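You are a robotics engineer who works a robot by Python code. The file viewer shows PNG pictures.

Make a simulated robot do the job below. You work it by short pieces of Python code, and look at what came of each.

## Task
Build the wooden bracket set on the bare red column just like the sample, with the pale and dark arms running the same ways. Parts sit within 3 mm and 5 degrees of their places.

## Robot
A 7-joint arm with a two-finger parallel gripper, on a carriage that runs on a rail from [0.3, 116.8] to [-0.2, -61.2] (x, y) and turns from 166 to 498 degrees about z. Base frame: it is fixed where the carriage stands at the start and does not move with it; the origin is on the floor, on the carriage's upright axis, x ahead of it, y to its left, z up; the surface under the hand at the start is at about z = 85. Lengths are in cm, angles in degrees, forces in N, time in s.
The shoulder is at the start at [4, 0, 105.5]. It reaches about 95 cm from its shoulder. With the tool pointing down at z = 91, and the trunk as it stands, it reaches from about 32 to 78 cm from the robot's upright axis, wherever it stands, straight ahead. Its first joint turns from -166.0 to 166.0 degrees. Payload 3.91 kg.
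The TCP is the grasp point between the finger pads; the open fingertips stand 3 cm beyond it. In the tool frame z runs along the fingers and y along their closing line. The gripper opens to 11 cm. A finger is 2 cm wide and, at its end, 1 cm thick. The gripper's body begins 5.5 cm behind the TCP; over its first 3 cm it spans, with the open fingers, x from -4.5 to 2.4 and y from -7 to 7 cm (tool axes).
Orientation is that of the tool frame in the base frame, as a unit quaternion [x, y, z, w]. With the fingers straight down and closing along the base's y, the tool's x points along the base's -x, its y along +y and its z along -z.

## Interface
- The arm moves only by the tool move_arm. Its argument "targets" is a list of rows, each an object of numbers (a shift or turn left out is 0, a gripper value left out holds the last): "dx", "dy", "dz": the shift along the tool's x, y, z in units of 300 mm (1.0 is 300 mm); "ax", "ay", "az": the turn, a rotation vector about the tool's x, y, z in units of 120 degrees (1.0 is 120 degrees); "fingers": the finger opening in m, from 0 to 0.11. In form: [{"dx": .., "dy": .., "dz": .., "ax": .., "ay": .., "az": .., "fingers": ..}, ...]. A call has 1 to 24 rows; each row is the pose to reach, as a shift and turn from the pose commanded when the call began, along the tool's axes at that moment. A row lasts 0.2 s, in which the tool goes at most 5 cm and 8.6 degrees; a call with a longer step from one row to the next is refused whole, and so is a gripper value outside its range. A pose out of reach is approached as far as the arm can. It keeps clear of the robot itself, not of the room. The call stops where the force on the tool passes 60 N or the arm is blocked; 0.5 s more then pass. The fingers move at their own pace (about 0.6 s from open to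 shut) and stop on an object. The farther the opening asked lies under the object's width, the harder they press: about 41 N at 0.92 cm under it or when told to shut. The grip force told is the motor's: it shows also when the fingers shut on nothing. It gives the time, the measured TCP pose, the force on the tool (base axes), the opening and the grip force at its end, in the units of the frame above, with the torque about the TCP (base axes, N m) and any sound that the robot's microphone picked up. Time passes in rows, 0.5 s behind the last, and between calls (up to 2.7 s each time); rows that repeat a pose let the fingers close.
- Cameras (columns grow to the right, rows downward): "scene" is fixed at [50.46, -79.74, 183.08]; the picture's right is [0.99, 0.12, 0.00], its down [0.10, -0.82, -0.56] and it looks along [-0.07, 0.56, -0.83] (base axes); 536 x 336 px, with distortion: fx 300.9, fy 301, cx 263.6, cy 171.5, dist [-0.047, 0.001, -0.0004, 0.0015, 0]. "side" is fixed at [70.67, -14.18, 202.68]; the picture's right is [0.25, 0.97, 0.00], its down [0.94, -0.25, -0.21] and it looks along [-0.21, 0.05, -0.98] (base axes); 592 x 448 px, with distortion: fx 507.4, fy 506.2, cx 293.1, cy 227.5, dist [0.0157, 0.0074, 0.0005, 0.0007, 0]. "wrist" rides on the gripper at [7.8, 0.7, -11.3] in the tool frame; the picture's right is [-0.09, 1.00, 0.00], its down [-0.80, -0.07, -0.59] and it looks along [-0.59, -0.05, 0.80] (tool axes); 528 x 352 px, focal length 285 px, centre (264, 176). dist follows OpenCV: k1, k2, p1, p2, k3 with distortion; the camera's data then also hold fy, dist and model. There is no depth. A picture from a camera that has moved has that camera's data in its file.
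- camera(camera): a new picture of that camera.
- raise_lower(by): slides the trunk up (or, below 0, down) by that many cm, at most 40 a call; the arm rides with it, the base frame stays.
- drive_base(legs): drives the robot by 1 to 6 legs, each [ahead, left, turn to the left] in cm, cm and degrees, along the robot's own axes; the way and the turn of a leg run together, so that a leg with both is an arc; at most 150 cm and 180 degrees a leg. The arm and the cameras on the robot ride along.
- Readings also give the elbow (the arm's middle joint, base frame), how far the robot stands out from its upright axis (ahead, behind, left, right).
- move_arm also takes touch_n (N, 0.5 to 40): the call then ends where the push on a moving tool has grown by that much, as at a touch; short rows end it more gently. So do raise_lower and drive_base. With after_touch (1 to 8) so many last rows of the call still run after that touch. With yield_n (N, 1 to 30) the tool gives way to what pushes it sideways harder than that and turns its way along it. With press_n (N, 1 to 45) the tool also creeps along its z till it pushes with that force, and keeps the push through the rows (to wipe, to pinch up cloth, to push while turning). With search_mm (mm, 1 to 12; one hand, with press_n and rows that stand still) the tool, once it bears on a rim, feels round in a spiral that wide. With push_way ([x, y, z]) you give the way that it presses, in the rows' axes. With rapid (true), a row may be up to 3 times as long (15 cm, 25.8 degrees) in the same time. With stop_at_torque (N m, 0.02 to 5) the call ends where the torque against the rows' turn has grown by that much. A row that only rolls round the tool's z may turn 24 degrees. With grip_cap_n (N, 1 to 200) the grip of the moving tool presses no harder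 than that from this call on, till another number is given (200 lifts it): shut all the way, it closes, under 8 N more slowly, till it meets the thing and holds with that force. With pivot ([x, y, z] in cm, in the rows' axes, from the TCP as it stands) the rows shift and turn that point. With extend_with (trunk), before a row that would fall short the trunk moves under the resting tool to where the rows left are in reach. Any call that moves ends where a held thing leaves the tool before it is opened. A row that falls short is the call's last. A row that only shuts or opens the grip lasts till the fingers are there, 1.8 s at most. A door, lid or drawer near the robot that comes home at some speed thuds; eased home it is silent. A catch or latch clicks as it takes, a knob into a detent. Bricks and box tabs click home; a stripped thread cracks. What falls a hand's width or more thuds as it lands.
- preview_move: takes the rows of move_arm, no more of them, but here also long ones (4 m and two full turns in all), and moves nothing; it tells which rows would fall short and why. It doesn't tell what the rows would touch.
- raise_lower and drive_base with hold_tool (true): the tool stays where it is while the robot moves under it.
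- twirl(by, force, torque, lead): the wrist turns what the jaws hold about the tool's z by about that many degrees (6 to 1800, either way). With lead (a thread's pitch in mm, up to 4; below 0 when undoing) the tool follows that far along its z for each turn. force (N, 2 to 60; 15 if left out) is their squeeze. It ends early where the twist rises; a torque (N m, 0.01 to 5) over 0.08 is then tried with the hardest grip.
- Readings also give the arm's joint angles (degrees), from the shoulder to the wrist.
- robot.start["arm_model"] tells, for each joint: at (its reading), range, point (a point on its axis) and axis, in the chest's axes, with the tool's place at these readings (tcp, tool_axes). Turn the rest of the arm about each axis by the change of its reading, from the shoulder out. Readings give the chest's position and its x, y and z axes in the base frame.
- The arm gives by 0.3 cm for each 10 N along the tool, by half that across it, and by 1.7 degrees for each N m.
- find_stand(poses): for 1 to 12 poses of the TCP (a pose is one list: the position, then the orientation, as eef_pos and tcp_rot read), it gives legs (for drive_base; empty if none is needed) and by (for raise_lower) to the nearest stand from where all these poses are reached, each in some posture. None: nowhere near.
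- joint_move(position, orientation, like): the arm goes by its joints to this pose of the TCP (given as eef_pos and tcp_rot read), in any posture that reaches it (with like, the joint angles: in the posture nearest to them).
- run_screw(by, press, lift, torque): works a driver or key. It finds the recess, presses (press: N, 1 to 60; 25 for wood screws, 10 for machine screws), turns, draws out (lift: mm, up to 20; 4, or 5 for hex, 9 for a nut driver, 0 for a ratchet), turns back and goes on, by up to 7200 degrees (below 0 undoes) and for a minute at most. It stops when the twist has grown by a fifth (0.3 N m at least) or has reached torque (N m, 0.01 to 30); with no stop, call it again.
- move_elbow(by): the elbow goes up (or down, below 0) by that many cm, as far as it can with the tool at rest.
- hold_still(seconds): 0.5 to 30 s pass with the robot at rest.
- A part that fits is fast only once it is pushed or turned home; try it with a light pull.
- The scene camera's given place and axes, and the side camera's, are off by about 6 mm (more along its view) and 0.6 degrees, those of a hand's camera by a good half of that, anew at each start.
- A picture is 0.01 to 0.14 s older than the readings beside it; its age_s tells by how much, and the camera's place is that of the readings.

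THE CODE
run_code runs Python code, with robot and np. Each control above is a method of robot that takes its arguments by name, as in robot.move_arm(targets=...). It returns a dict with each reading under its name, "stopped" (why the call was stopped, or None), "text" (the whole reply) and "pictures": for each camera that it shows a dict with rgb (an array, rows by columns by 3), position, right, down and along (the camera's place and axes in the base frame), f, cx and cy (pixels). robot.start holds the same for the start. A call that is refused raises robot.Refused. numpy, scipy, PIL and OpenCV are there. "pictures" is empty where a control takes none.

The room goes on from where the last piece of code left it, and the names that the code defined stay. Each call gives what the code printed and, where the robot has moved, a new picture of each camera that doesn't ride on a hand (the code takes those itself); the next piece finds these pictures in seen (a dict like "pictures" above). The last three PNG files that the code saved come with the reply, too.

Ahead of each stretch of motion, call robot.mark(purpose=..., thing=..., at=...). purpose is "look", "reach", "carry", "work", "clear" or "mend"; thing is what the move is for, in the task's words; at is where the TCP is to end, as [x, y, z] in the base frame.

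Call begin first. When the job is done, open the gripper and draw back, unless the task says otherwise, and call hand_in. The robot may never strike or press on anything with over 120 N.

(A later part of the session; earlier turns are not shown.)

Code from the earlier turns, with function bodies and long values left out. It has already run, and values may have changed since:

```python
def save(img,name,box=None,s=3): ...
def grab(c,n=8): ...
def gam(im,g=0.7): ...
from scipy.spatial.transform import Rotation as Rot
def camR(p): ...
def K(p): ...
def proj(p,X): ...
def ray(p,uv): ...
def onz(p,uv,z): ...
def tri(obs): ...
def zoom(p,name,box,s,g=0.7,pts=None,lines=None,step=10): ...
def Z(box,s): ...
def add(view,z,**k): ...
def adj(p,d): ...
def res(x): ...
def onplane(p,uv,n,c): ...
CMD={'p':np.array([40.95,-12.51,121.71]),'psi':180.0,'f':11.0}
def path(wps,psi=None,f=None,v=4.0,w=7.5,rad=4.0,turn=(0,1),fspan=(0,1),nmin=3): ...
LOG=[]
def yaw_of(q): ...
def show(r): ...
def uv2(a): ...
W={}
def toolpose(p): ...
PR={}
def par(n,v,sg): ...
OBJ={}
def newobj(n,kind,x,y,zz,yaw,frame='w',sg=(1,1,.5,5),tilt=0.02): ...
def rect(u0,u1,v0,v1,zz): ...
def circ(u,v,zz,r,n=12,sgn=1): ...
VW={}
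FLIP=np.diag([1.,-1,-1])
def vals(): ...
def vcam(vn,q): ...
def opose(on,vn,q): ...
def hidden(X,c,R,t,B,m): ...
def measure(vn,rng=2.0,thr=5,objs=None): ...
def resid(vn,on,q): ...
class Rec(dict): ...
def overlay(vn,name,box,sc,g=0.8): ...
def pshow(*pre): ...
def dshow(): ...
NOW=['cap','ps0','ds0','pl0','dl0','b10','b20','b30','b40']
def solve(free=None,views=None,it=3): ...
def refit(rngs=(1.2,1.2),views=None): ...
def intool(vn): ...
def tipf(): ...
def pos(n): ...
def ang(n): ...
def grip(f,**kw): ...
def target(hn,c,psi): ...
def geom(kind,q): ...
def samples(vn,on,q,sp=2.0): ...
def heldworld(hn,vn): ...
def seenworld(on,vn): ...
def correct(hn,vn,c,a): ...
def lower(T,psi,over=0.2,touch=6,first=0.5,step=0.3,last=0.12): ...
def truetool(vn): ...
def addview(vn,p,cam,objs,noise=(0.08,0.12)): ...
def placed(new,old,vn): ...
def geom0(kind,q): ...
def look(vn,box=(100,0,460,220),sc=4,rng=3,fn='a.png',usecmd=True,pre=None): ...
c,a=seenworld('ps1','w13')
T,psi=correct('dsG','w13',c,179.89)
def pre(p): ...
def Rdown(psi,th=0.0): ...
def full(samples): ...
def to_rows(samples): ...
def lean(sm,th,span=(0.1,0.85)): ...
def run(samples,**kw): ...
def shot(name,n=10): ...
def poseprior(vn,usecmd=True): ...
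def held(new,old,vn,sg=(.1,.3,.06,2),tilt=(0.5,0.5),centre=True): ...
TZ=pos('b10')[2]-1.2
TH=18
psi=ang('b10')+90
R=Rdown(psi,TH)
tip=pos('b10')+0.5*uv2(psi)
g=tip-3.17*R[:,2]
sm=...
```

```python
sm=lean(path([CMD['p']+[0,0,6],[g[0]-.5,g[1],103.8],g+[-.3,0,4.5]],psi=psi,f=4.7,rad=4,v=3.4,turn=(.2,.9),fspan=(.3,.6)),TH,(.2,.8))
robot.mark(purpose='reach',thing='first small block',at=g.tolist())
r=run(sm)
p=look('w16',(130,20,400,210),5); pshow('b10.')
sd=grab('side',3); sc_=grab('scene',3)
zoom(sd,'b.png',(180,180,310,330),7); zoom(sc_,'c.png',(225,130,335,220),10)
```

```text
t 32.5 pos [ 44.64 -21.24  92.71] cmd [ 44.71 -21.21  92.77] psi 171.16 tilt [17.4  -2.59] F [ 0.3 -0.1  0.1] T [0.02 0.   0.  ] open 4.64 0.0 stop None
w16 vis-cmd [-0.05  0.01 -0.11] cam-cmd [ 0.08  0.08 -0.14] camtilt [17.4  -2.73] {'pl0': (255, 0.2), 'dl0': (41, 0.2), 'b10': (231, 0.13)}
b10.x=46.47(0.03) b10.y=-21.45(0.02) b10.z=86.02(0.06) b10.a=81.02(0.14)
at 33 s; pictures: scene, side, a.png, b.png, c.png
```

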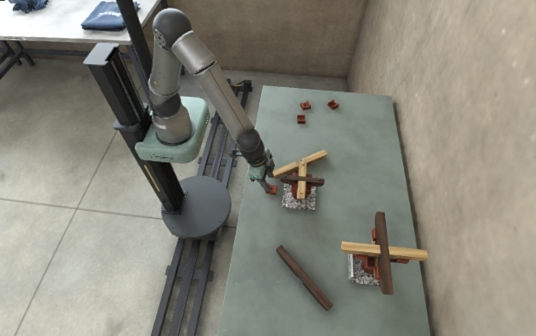

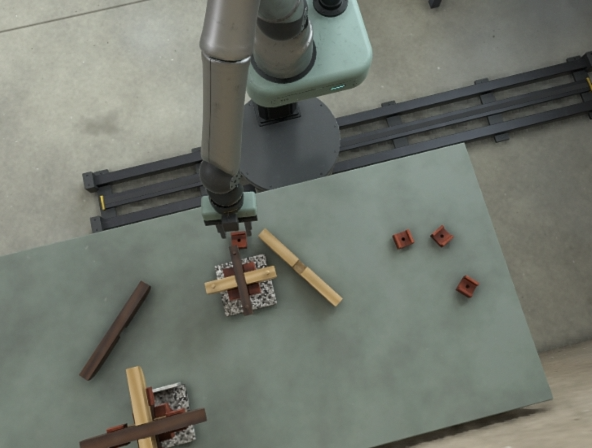

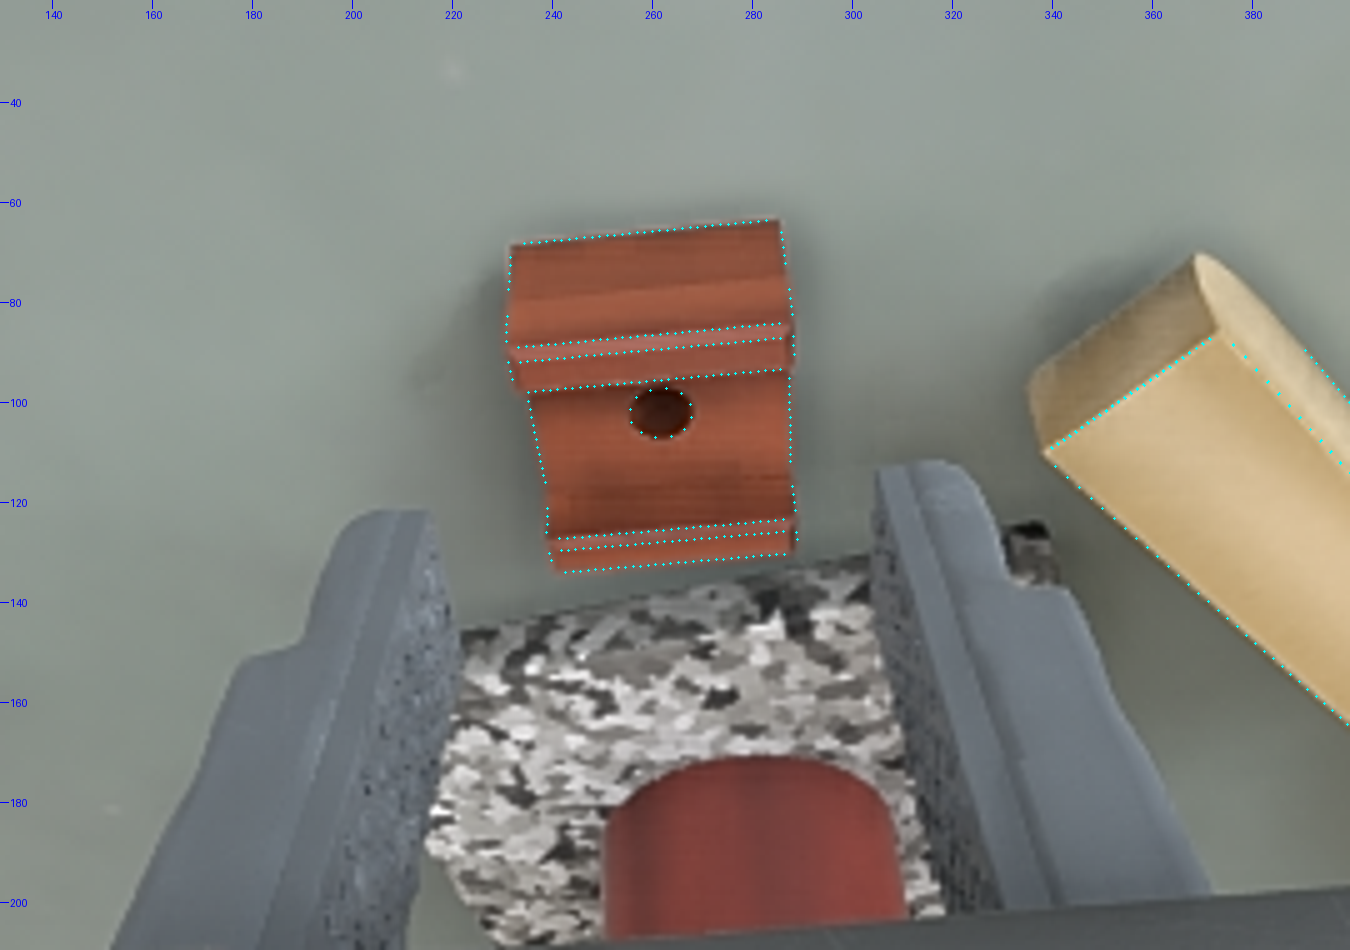

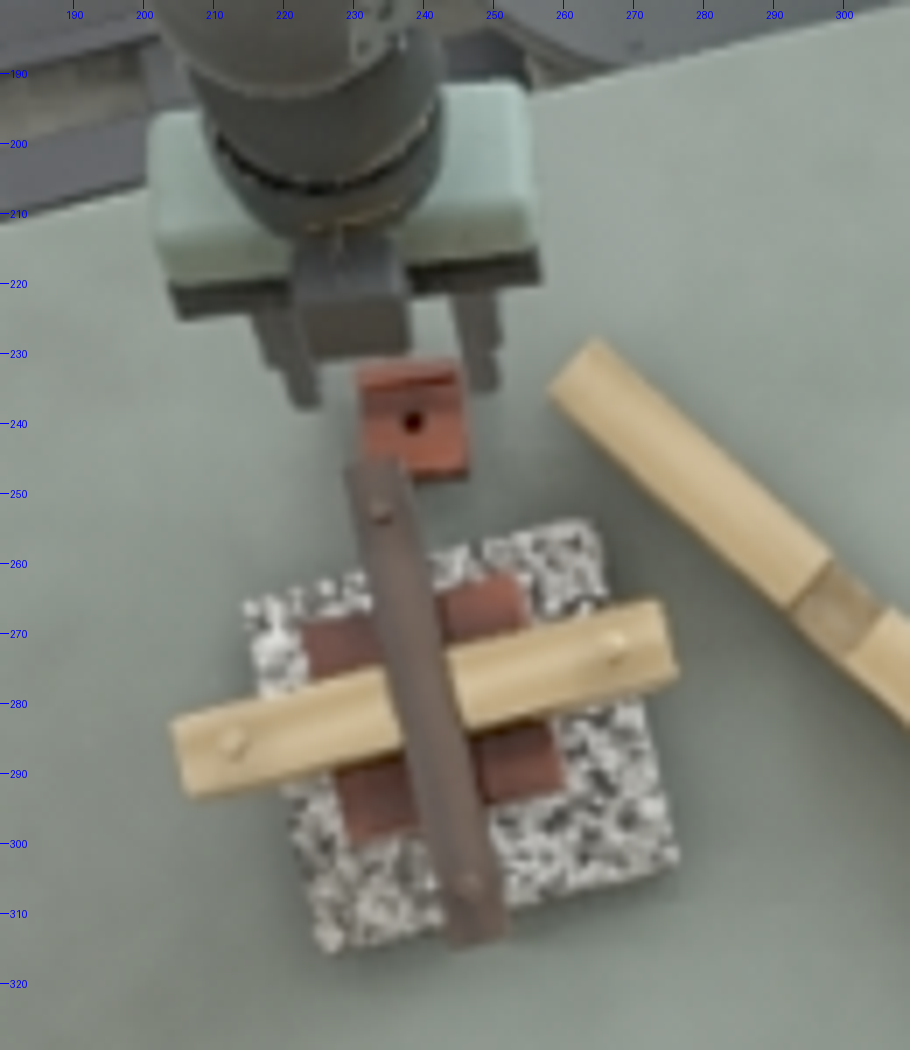

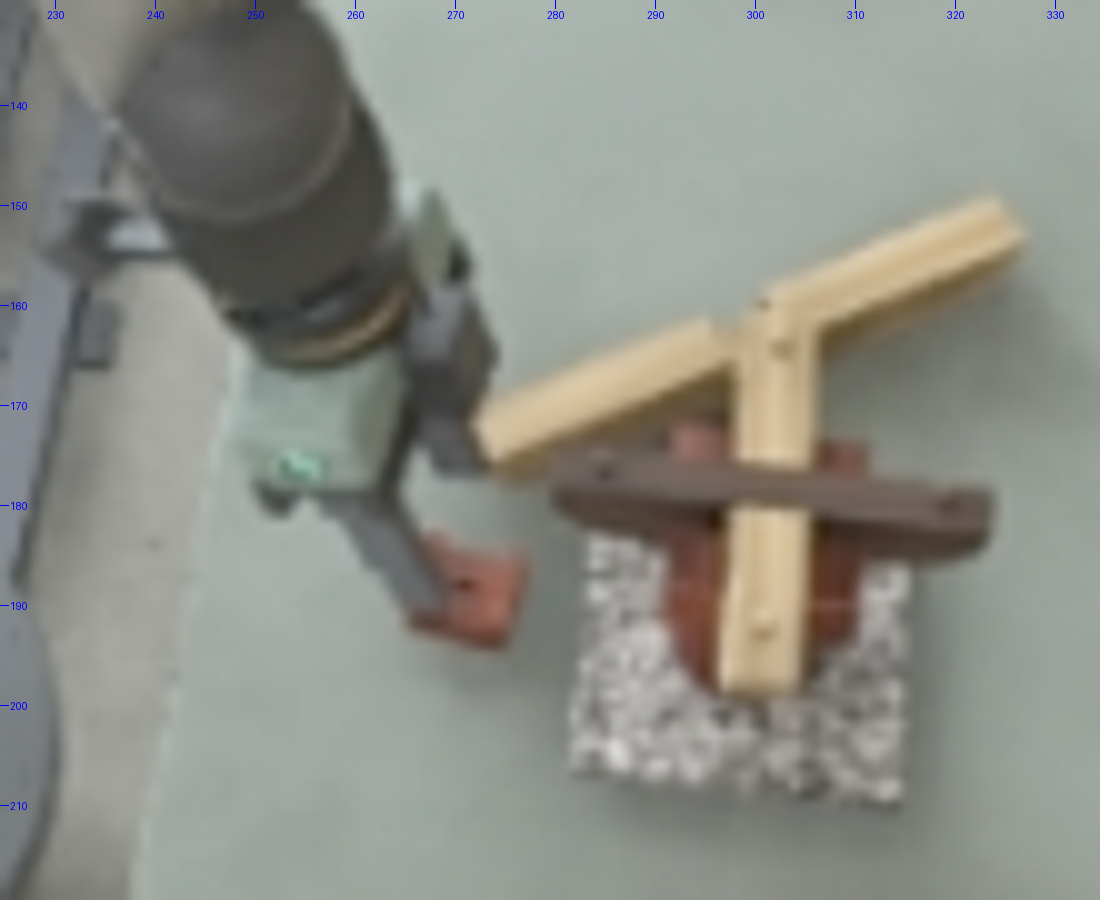

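```python
addview('side3',sd,'side',['cap','ps1','ds1']); addview('scene3',sc_,'scene',['cap','ps1','ds1']); measure('side3',1.2); measure('scene3',1.2)
g2=g+[0.04,0,0.12]
r=run(path([g2],v=1.8))
r=grip(0)
p=look('w17',(170,50,370,200),7,pre=lambda p:held('b1H','b10','w17')); pshow('b1H.','ds1.'); print(heldworld('b1H','w17'),seenworld('b10','w17'))
```

```text
t 33.8 pos [ 45.04 -21.23  88.46] cmd [ 45.05 -21.21  88.39] psi 171.16 tilt [17.4  -2.59] F [1.1 0.  0.2] T [ 0.   -0.03  0.01] open 4.64 0.0 stop None
t 34.3 pos [ 45.05 -21.24  88.45] cmd [ 45.05 -21.21  88.39] psi 171.16 tilt [17.4  -2.59] F [ 0.3 -0.1  0.9] T [ 0.   -0.01 -0.02] open 3.32 41.3 stop None
expected in hand [-0.66  0.04 -2.75] [-90.09   0.09  17.89]
w17 vis-cmd [-0.07  0.    0.01] cam-cmd [-0.09  0.09  0.05] camtilt [17.32 -2.63] {'pl0': (141, 0.18), 'b1H': (226, 0.13)}
b1H.x=-0.68(0.03) b1H.y=0.02(0.02) b1H.z=-2.70(0.04) b1H.a=-90.09(0.30) b1H.r=18.04(0.22) b1H.p=-0.00(0.43)
ds1.x=56.86(0.07) ds1.y=-22.35(0.03) ds1.z=96.44(0.08) ds1.a=179.63(0.14) ds1.r=0.01(0.30) ds1.p=-0.67(0.73)
(array([ 46.41, -21.36,  86.08]), np.float64(81.08526865564266), array([ 0.22, -0.13])) (array([ 46.45, -21.36,  86.03]), np.float64(81.05396130637877))
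at 34 s; pictures: scene, side, a.png
```

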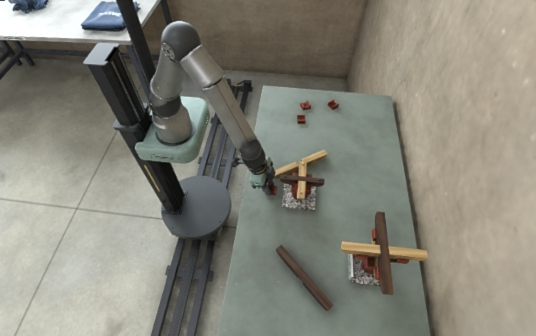

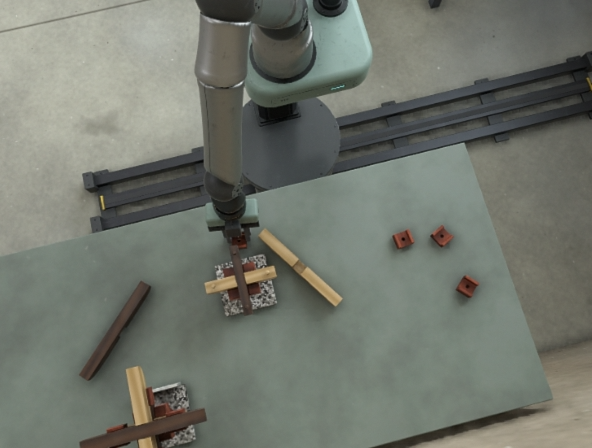

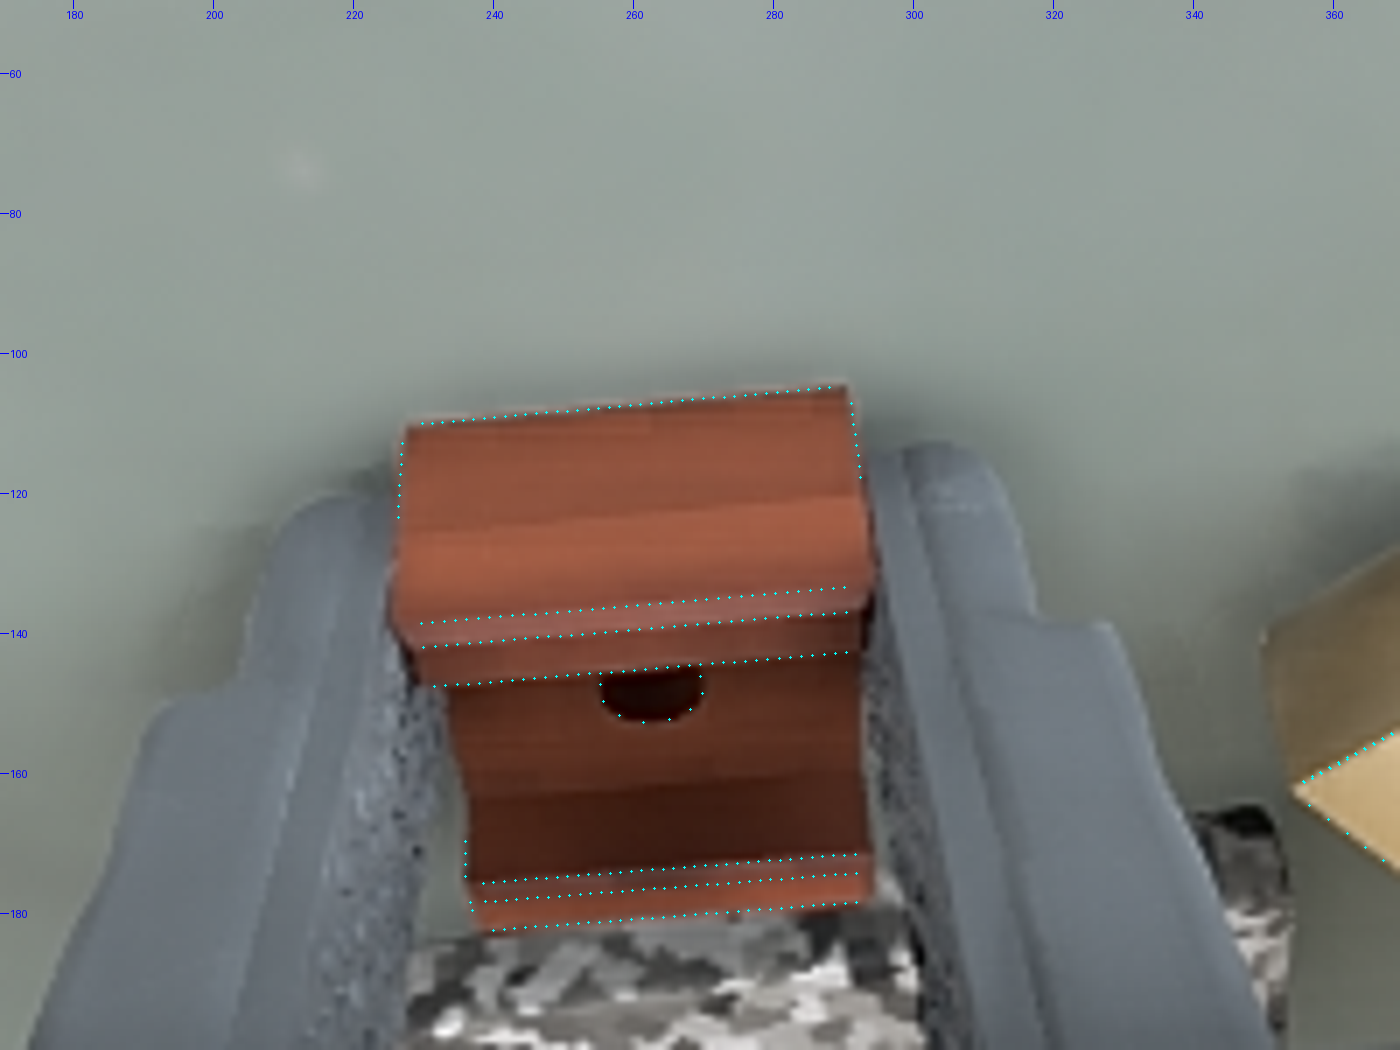

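```python
def target(hn,c,psi,th=0.0):
    A=Rdown(psi,th)@FLIP; return np.array(c,float)-A@pos(hn)
def peg(on,d,vn=None):
    R,t=opose(on,vn,vals()); s_=np.sign(R[:,0]@d); return t+R@[s_*PR['pu'][0],0,PR['bF'][0]],np.degrees(np.arctan2(R[1,0],R[0,0]))
c,a=peg('ps1',[0,-1,0]); psi=270+a; T=target('b1H',c,psi,TH); print(c,psi,T)
robot.mark(purpose='carry',thing='first small block',at=T.tolist())
sm=path([[43.8,-23.0,104.8],[T[0],T[1],105.0],T+[0,0,2.6]],psi=psi,rad=4,turn=(.3,.9),v=3.2); print(sm[:,:3])
r=run(sm)
p=look('w18',(150,20,450,210),5); pshow('b1H.','ps1.','ds1.'); print(heldworld('b1H','w18'),peg('ps1',[0,-1,0],'w18'))
```

```text
[ 56.86 -28.15  97.49] 179.79578182259897 [ 55.37 -28.12  99.85]
[[ 45.01 -21.26  88.85]
 [ 44.91 -21.41  90.23]
 [ 44.73 -21.66  92.54]
 [ 44.51 -21.99  95.5 ]
 [ 44.28 -22.31  98.5 ]
 [ 44.08 -22.65 101.49]
 [ 45.08 -23.47 104.12]
 [ 47.67 -24.71 104.87]
 [ 50.43 -25.94 104.91]
 [ 53.17 -27.15 104.9 ]
 [ 55.17 -28.03 104.25]
 [ 55.37 -28.12 102.91]
 [ 55.37 -28.12 102.45]]
t 37.3 pos [ 55.41 -28.08 102.61] cmd [ 55.37 -28.12 102.45] psi 179.72 tilt [17.76 -0.51] F [ 0.2  0.2 -0.8] T [ 0.01  0.   -0.01] open 3.32 40.8 stop None
w18 vis-cmd [-0.07  0.03  0.02] cam-cmd [-0.    0.09 -0.06] camtilt [17.74 -0.39] {'cap': (118, 0.19), 'ps1': (254, 0.31), 'ds1': (63, 0.22), 'pl0': (141, 0.11), 'dl0': (122, 0.21), 'b1H': (227, 0.12)}
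b1H.x=-0.68(0.03) b1H.y=0.02(0.02) b1H.z=-2.69(0.04) b1H.a=-90.03(0.24) b1H.r=18.11(0.18) b1H.p=0.01(0.39)
ps1.x=56.89(0.03) ps1.y=-22.35(0.03) ps1.z=96.32(0.05) ps1.a=269.82(0.08) ps1.r=-0.14(0.20) ps1.p=-0.03(0.10)
ds1.x=56.85(0.05) ds1.y=-22.36(0.03) ds1.z=96.34(0.05) ds1.a=179.69(0.12) ds1.r=0.04(0.26) ds1.p=-0.16(0.35)
(array([ 56.85, -28.08, 100.04]), np.float64(89.43887676461355), array([0.07, 0.25])) (array([ 56.94, -28.09,  97.44]), np.float64(-90.27991802132281))
at 37 s; pictures: scene, side, a.png
```

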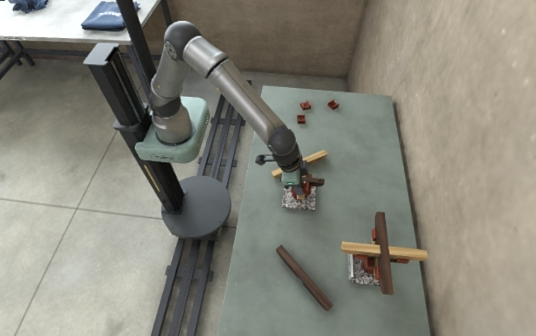

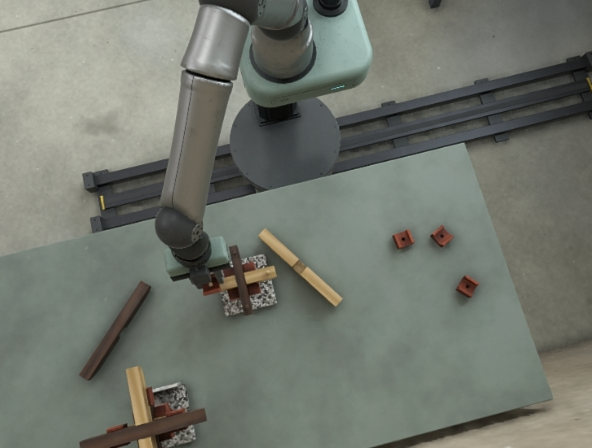

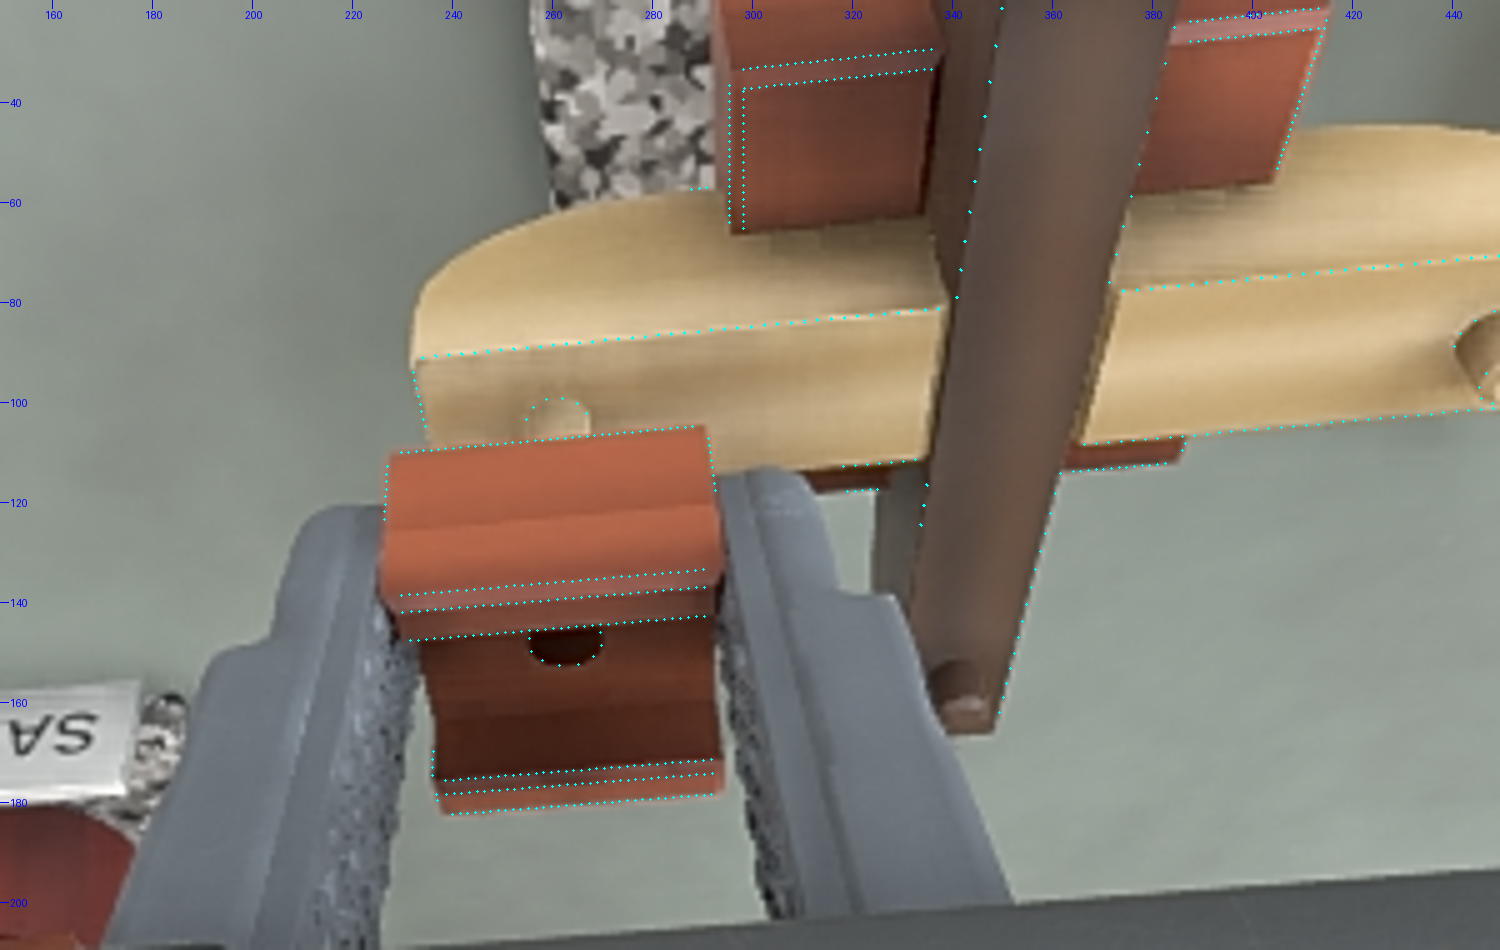

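```python
c,a=peg('ps1',[0,-1,0],'w18'); T,psi=correct('b1H','w18',c,a); print(T,psi)
robot.mark(purpose='carry',thing='first small block',at=T.tolist())
r=lower(T,psi,over=-0.07,touch=3,first=0.5,step=0.35,last=0.2)
p=look('w19',(150,20,450,210),5,usecmd=False); print(heldworld('b1H','w19'),peg('ps1',[0,-1,0],'w19'))
```

```text
[ 55.47 -28.14  99.84] 180.0769870366626
t 39.2 pos [ 55.48 -28.03 100.43] cmd [ 55.47 -28.14 100.43] psi 180.16 tilt [17.65 -0.21] F [ 1.   0.2 -0.5] T [-0.01  0.    0.02] open 3.32 41.0 stop stopped in row 7: the force on the tool changed by as much as was asked; the commanded pose now lies on the row's line, as far along as the tool got
w19 vis-cmd [-0.1   0.09  0.01] cam-cmd [-0.05  0.03  0.11] camtilt [17.65 -0.2 ] {'cap': (119, 0.2), 'ps1': (191, 0.21), 'ds1': (76, 0.3), 'pl0': (128, 0.14), 'dl0': (89, 0.2), 'b1H': (227, 0.11)}
(array([ 56.88, -28.14,  98.2 ]), np.float64(90.06215663423153), array([0.2 , 0.25])) (array([ 56.92, -28.2 ,  97.63]), np.float64(-90.163573729937))
at 39 s; pictures: scene, side, a.png
```

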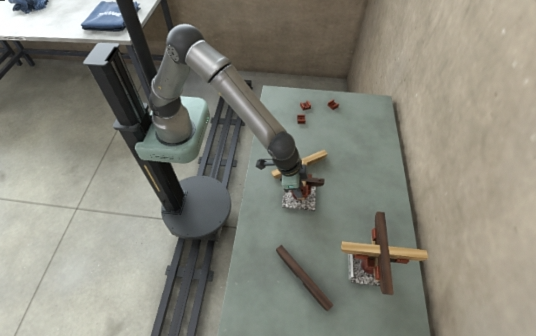

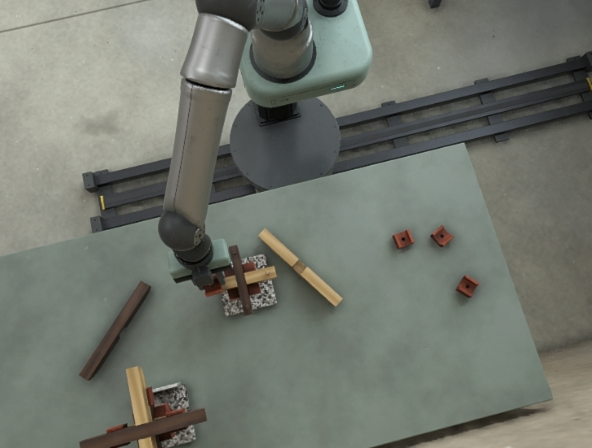

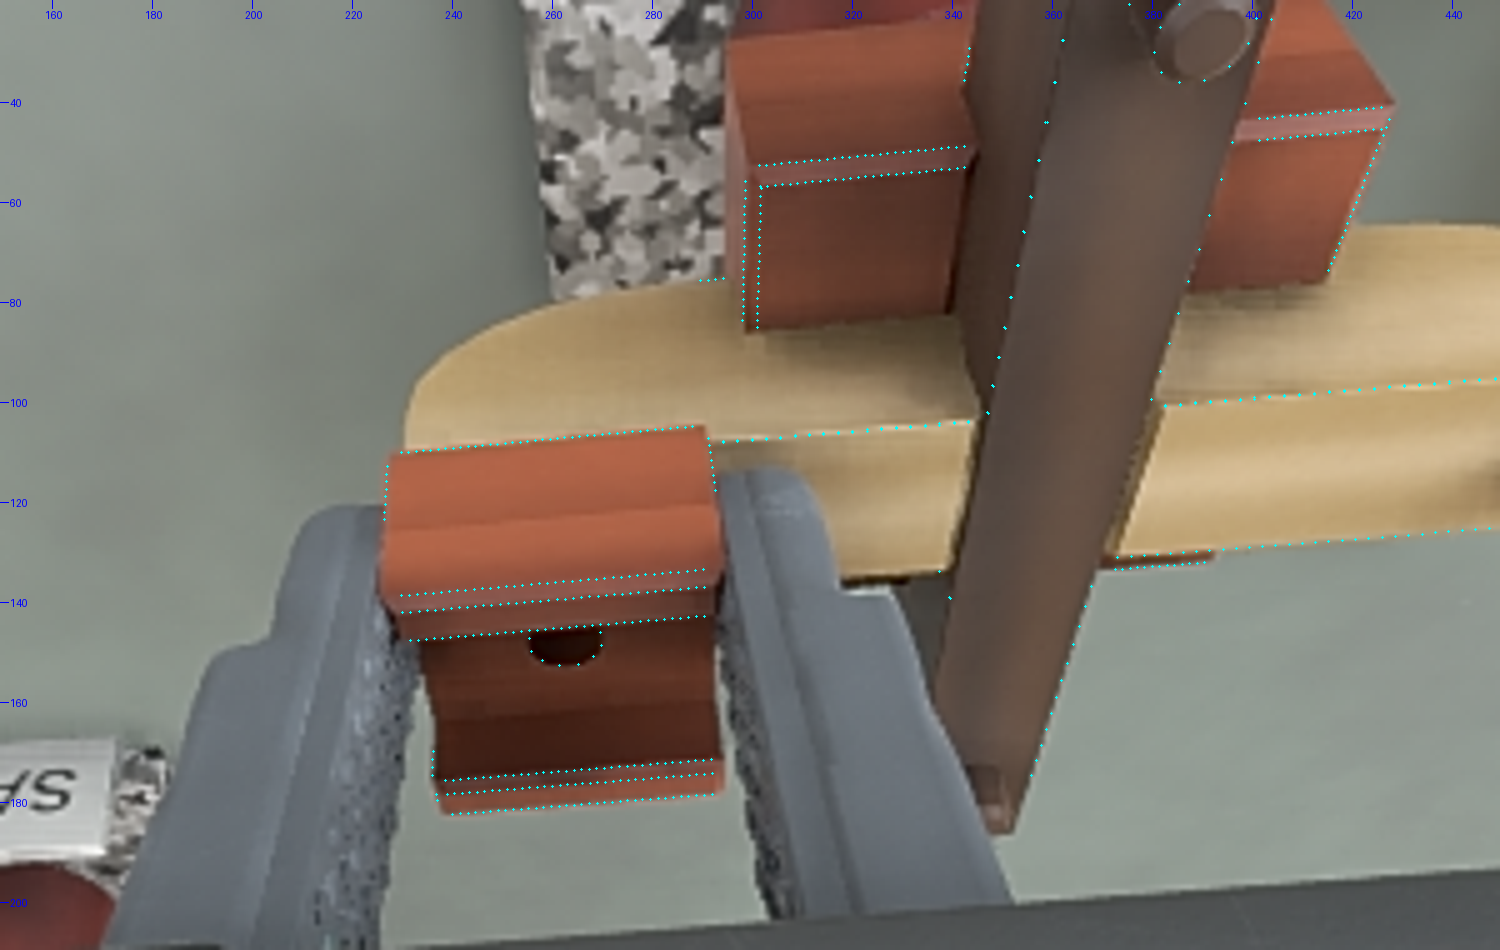

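```python
c,a=peg('ps1',[0,-1,0],'w19'); T,psi=correct('b1H','w19',c,a); print(T,psi)
r=lower(T,psi,over=-0.04,touch=4,first=0.03,step=0.15,last=0.15)
p=look('w20',(150,20,450,210),5,usecmd=False); print(heldworld('b1H','w20'),peg('ps1',[0,-1,0],'w20'))
```

```text
[ 55.51 -28.2   99.86] 179.85125667249406
t 40.5 pos [ 55.44 -28.22  99.92] cmd [ 55.51 -28.2   99.9 ] psi 180.16 tilt [17.65 -0.21] F [0.1 0.8 0.4] T [-0.01 -0.03  0.  ] open 3.32 40.4 stop None
w20 vis-cmd [-0.14  0.03  0.03] cam-cmd [-0.09  0.05  0.04] camtilt [17.7  -0.15] {'cap': (115, 0.2), 'ps1': (174, 0.38), 'ds1': (79, 0.29), 'pl0': (119, 0.28), 'dl0': (85, 0.21), 'b1H': (227, 0.11)}
(array([ 56.88, -28.17,  97.6 ]), np.float64(90.15626607795421), array([0.18, 0.21])) (array([ 56.92, -28.12,  97.52]), np.float64(-90.12599071171864))
at 40 s; pictures: scene, side, a.png
```

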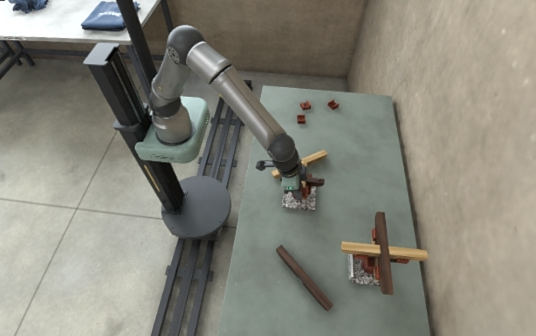

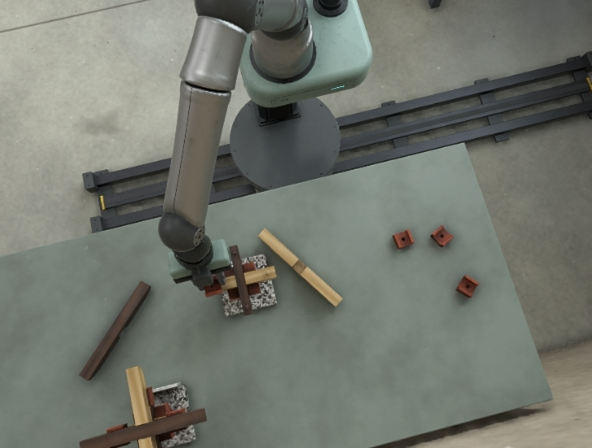

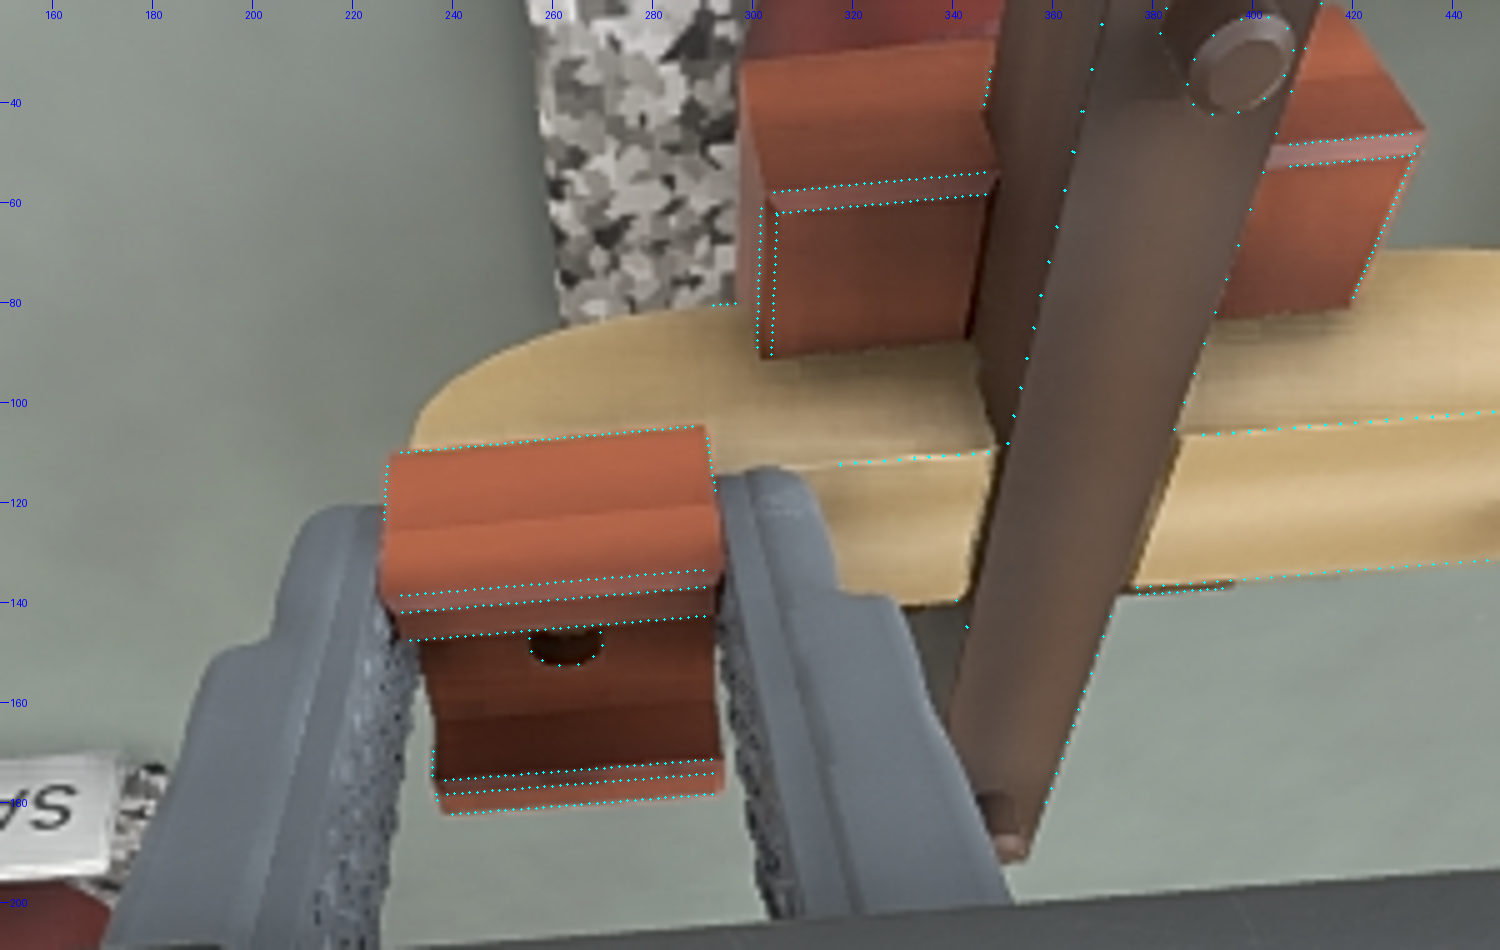

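```python
def placed(new,old,vn):
    t,a,_=heldworld(old,vn); t=t-np.array([PR[f'{vn}.{i}'][0] for i in range(3)])
    newobj(new,OBJ[old][0],*t,a,sg=(.3,.3,.3,3),tilt=0.7); NOW[NOW.index(old)]=new
robot.mark(purpose='clear',thing='first small block',at=CMD['p'].tolist())
r=grip(4.8)
p=look('w21',(150,20,450,210),4,usecmd=False,pre=lambda p:placed('b11','b1H','w21'),fn='b.png'); pshow('b11.'); print(peg('ps1',[0,-1,0]))
assert abs(pos('b11')[2]-97.52)<.15 and abs(ang('b11')-89.85)<1.2
CMD['p']=CMD['p']+[-.06,.03,0]   # drift of my estimate of the commanded pose
g=pos('b30')+[0,0,-1.2+3.17+0.25]; print(g)
robot.mark(purpose='reach',thing='second small block',at=g.tolist())
sm=lean(path([CMD['p']+[-0.5,0,6.5],[g[0],g[1],102],g+[0,0,4.5]],psi=ang('b30'),f=5.6,rad=5,v=4.4,turn=(.2,.9),fspan=(.3,.6)),0,(.2,.8))
r=run(sm)
p=look('w22',(60,0,500,220),3.4); pshow('b30.','b40.','b20.')
```

```text
t 41.0 pos [ 55.44 -28.21  99.91] cmd [ 55.51 -28.2   99.9 ] psi 179.70 tilt [17.65 -0.39] F [ 0.  -0.2  0.2] T [-0.03 -0.03 -0.03] open 4.82 0.0 stop None
w21 vis-cmd [-0.14  0.04  0.04] cam-cmd [-0.17 -0.04  0.2 ] camtilt [17.77 -0.35] {'cap': (114, 0.2), 'ps1': (172, 0.3), 'ds1': (66, 0.29), 'pl0': (119, 0.2), 'dl0': (93, 0.21), 'b11': (271, 0.1)}
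b11.x=56.83(0.04) b11.y=-28.21(0.03) b11.z=97.55(0.05) b11.a=89.54(0.24) b11.r=0.27(0.23) b11.p=0.18(0.31)
(array([ 56.88, -28.15,  97.52]), np.float64(-90.14394275301152))
[57.32 24.76 88.22]
t 45.4 pos [57.33 24.78 92.67] cmd [57.32 24.76 92.72] psi 117.07 tilt [0. 0.] F [ 0.5  0.3 -0.2] T [-0.01  0.01  0.01] open 5.62 0.0 stop None
w22 vis-cmd [ 0.02  0.01 -0.08] cam-cmd [ 0.04 -0.   -0.07] camtilt [-0.11  0.01] {'b20': (35, 0.11), 'b30': (219, 0.11), 'b40': (259, 0.1)}
b30.x=57.33(0.03) b30.y=24.75(0.03) b30.z=86.00(0.04) b30.a=117.01(0.26)
b40.x=70.00(0.05) b40.y=26.76(0.04) b40.z=86.00(0.04) b40.a=42.62(0.30)
b20.x=55.79(0.03) b20.y=15.81(0.03) b20.z=86.00(0.04) b20.a=6.63(0.13)
at 45 s; pictures: scene, side, b.png, a.png
```

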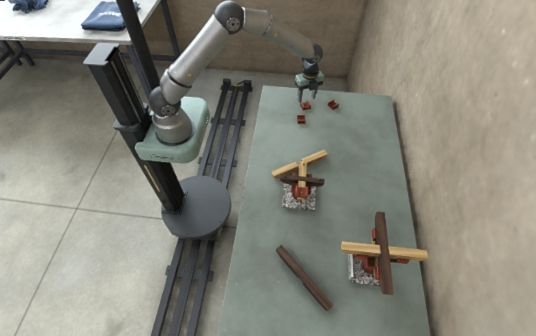

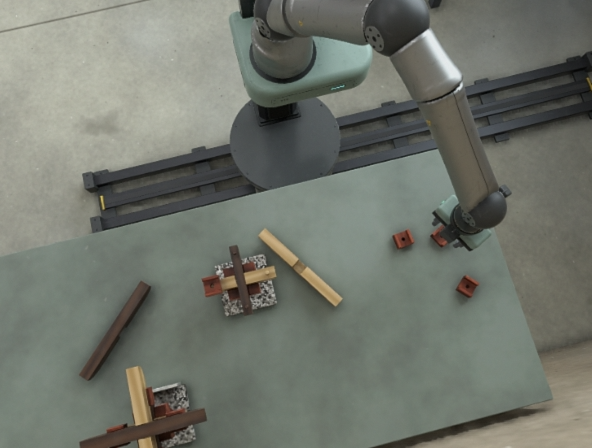

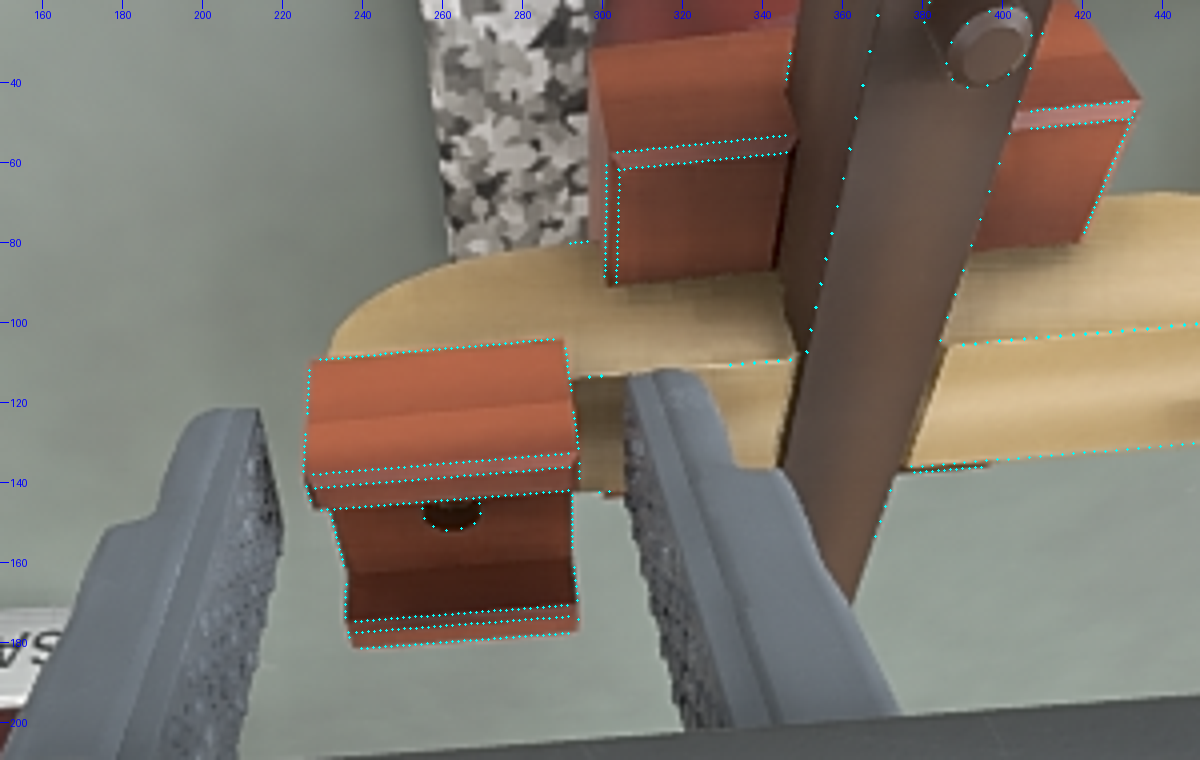

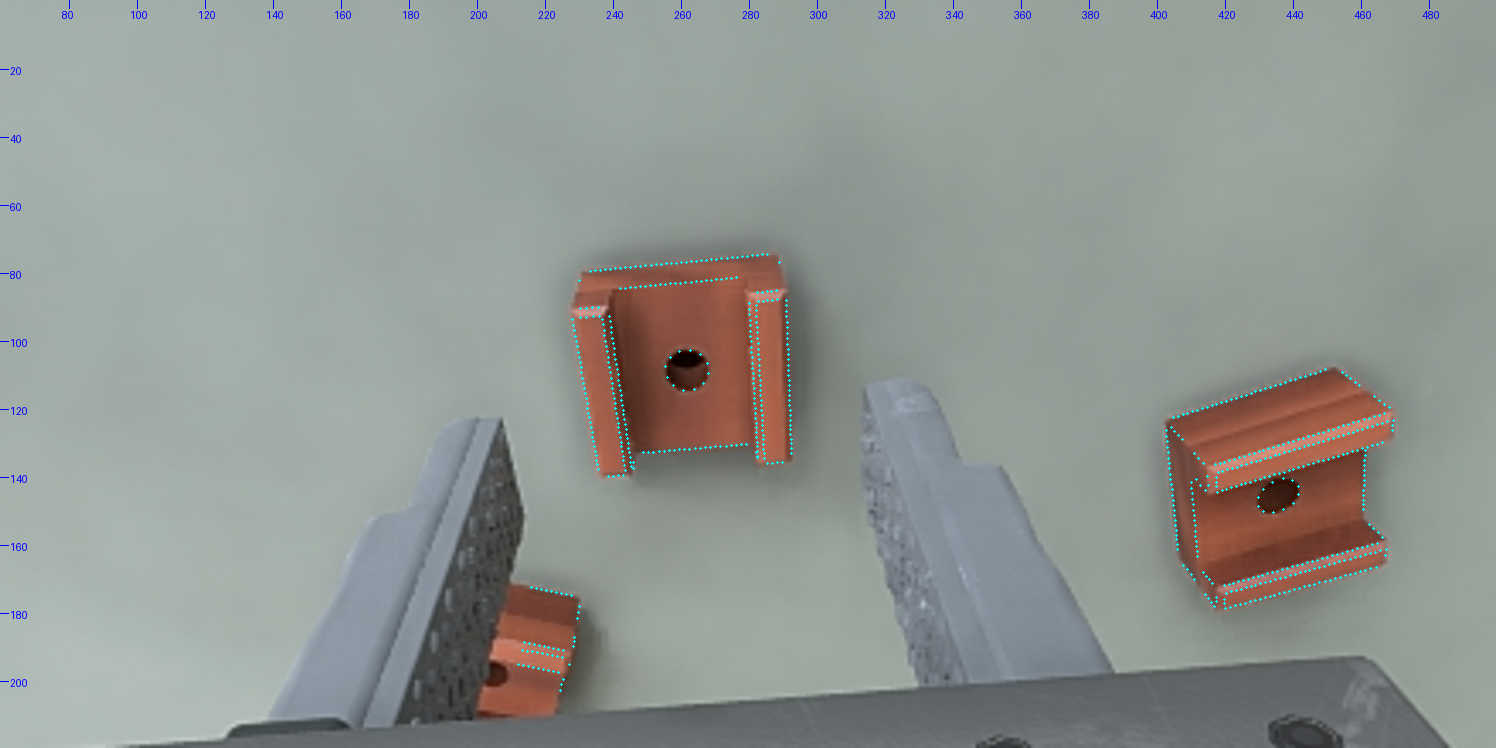

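```python
print(r['joint angles'],r['elbow'])
g=pos('b30')+[0,0,-1.2+3.17+0.3]
r=run(path([g],psi=ang('b30'),f=5.0,v=1.8))
r=grip(0); assert 3.5<r['opening']<3.9
p=look('w23',(170,50,370,200),5,pre=lambda p:held('b3H','b30','w23'),fn='b.png'); pshow('b3H.')
c,a=peg('ps1',[0,1,0]); psi=180+a; T=target('b3H',c,psi); print(c,psi,T)
robot.mark(purpose='carry',thing='second small block',at=T.tolist())
sm=path([CMD['p']+[0,0,7],[T[0],T[1],107.0],T+[0,0,1.8]],psi=psi,rad=5,turn=(.15,.85),v=3.8); print(sm[-8:,:3])
r=run(sm)
p=look('w24',(110,20,410,210),5); pshow('b3H.','ps1.','ds1.'); print(heldworld('b3H','w24'),peg('ps1',[0,1,0],'w24'),r['joint angles'])
```

```text
[-29.4, 41.2, -6.7, 85.9, 5.5, 53.3, 83.9] [28.23, 13.44, 131.85]
t 46.7 pos [57.39 24.82 88.27] cmd [57.33 24.75 88.27] psi 117.07 tilt [-0.1   0.06] F [ 0.3 -0.3 -0.7] T [-0.01 -0.05  0.01] open 5.06 0.0 stop None
t 47.2 pos [57.42 24.85 88.24] cmd [57.33 24.75 88.27] psi 117.07 tilt [-0.1   0.06] F [ 0.  -0.9  0.4] T [0.   0.04 0.04] open 3.76 41.1 stop None
expected in hand [ 0.01  0.05 -2.28] [-0.06  0.07 -0.03]
w23 vis-cmd [ 0.08 -0.   -0.01] cam-cmd [ 0.07 -0.06  0.06] camtilt [-0.09  0.09] {'b3H': (236, 0.12), 'b40': (197, 0.1)}
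b3H.x=0.04(0.02) b3H.y=0.02(0.02) b3H.z=-2.27(0.04) b3H.a=-0.18(0.25) b3H.r=-0.01(0.38) b3H.p=0.12(0.33)
[ 56.91 -16.57  97.53] 89.86490041781522 [ 56.92 -16.61  99.8 ]
[[ 57.05  -3.69 103.34]
 [ 57.02  -7.24 104.34]
 [ 56.98 -10.79 105.35]
 [ 56.95 -14.17 106.08]
 [ 56.93 -16.48 105.07]
 [ 56.92 -16.61 103.15]
 [ 56.92 -16.61 101.99]
 [ 56.92 -16.61 101.6 ]]
t 51.3 pos [ 56.94 -16.55 101.57] cmd [ 56.92 -16.61 101.6 ] psi 90.00 tilt [0.41 0.08] F [-0.9 -0.2 -0.5] T [-0.01  0.03  0.01] open 3.76 40.8 stop None
w24 vis-cmd [-0.01 -0.01 -0.03] cam-cmd [-0.03  0.01 -0.03] camtilt [ 0.29 -0.02] {'ps1': (53, 0.2), 'ds1': (22, 0.45), 'pl0': (79, 0.11), 'b3H': (241, 0.2)}
b3H.x=0.04(0.02) b3H.y=0.02(0.02) b3H.z=-2.26(0.04) b3H.a=-0.16(0.20) b3H.r=-0.03(0.33) b3H.p=0.08(0.27)
ps1.x=56.90(0.02) ps1.y=-22.35(0.02) ps1.z=96.33(0.04) ps1.a=269.87(0.07) ps1.r=-0.02(0.17) ps1.p=0.07(0.08)
ds1.x=56.87(0.03) ds1.y=-22.36(0.02) ds1.z=96.36(0.04) ds1.a=179.70(0.10) ds1.r=0.01(0.19) ds1.p=-0.17(0.19)
(array([ 56.89, -16.56,  99.31]), np.float64(89.75354606780003), array([-0.32,  0.1 ])) (array([ 56.89, -16.55,  97.54]), np.float64(-90.19764540119277)) [3.6, 31.1, -19.5, 89.7, 11.6, 60.9, 63.9]
at 51 s; pictures: scene, side, b.png, a.png
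```

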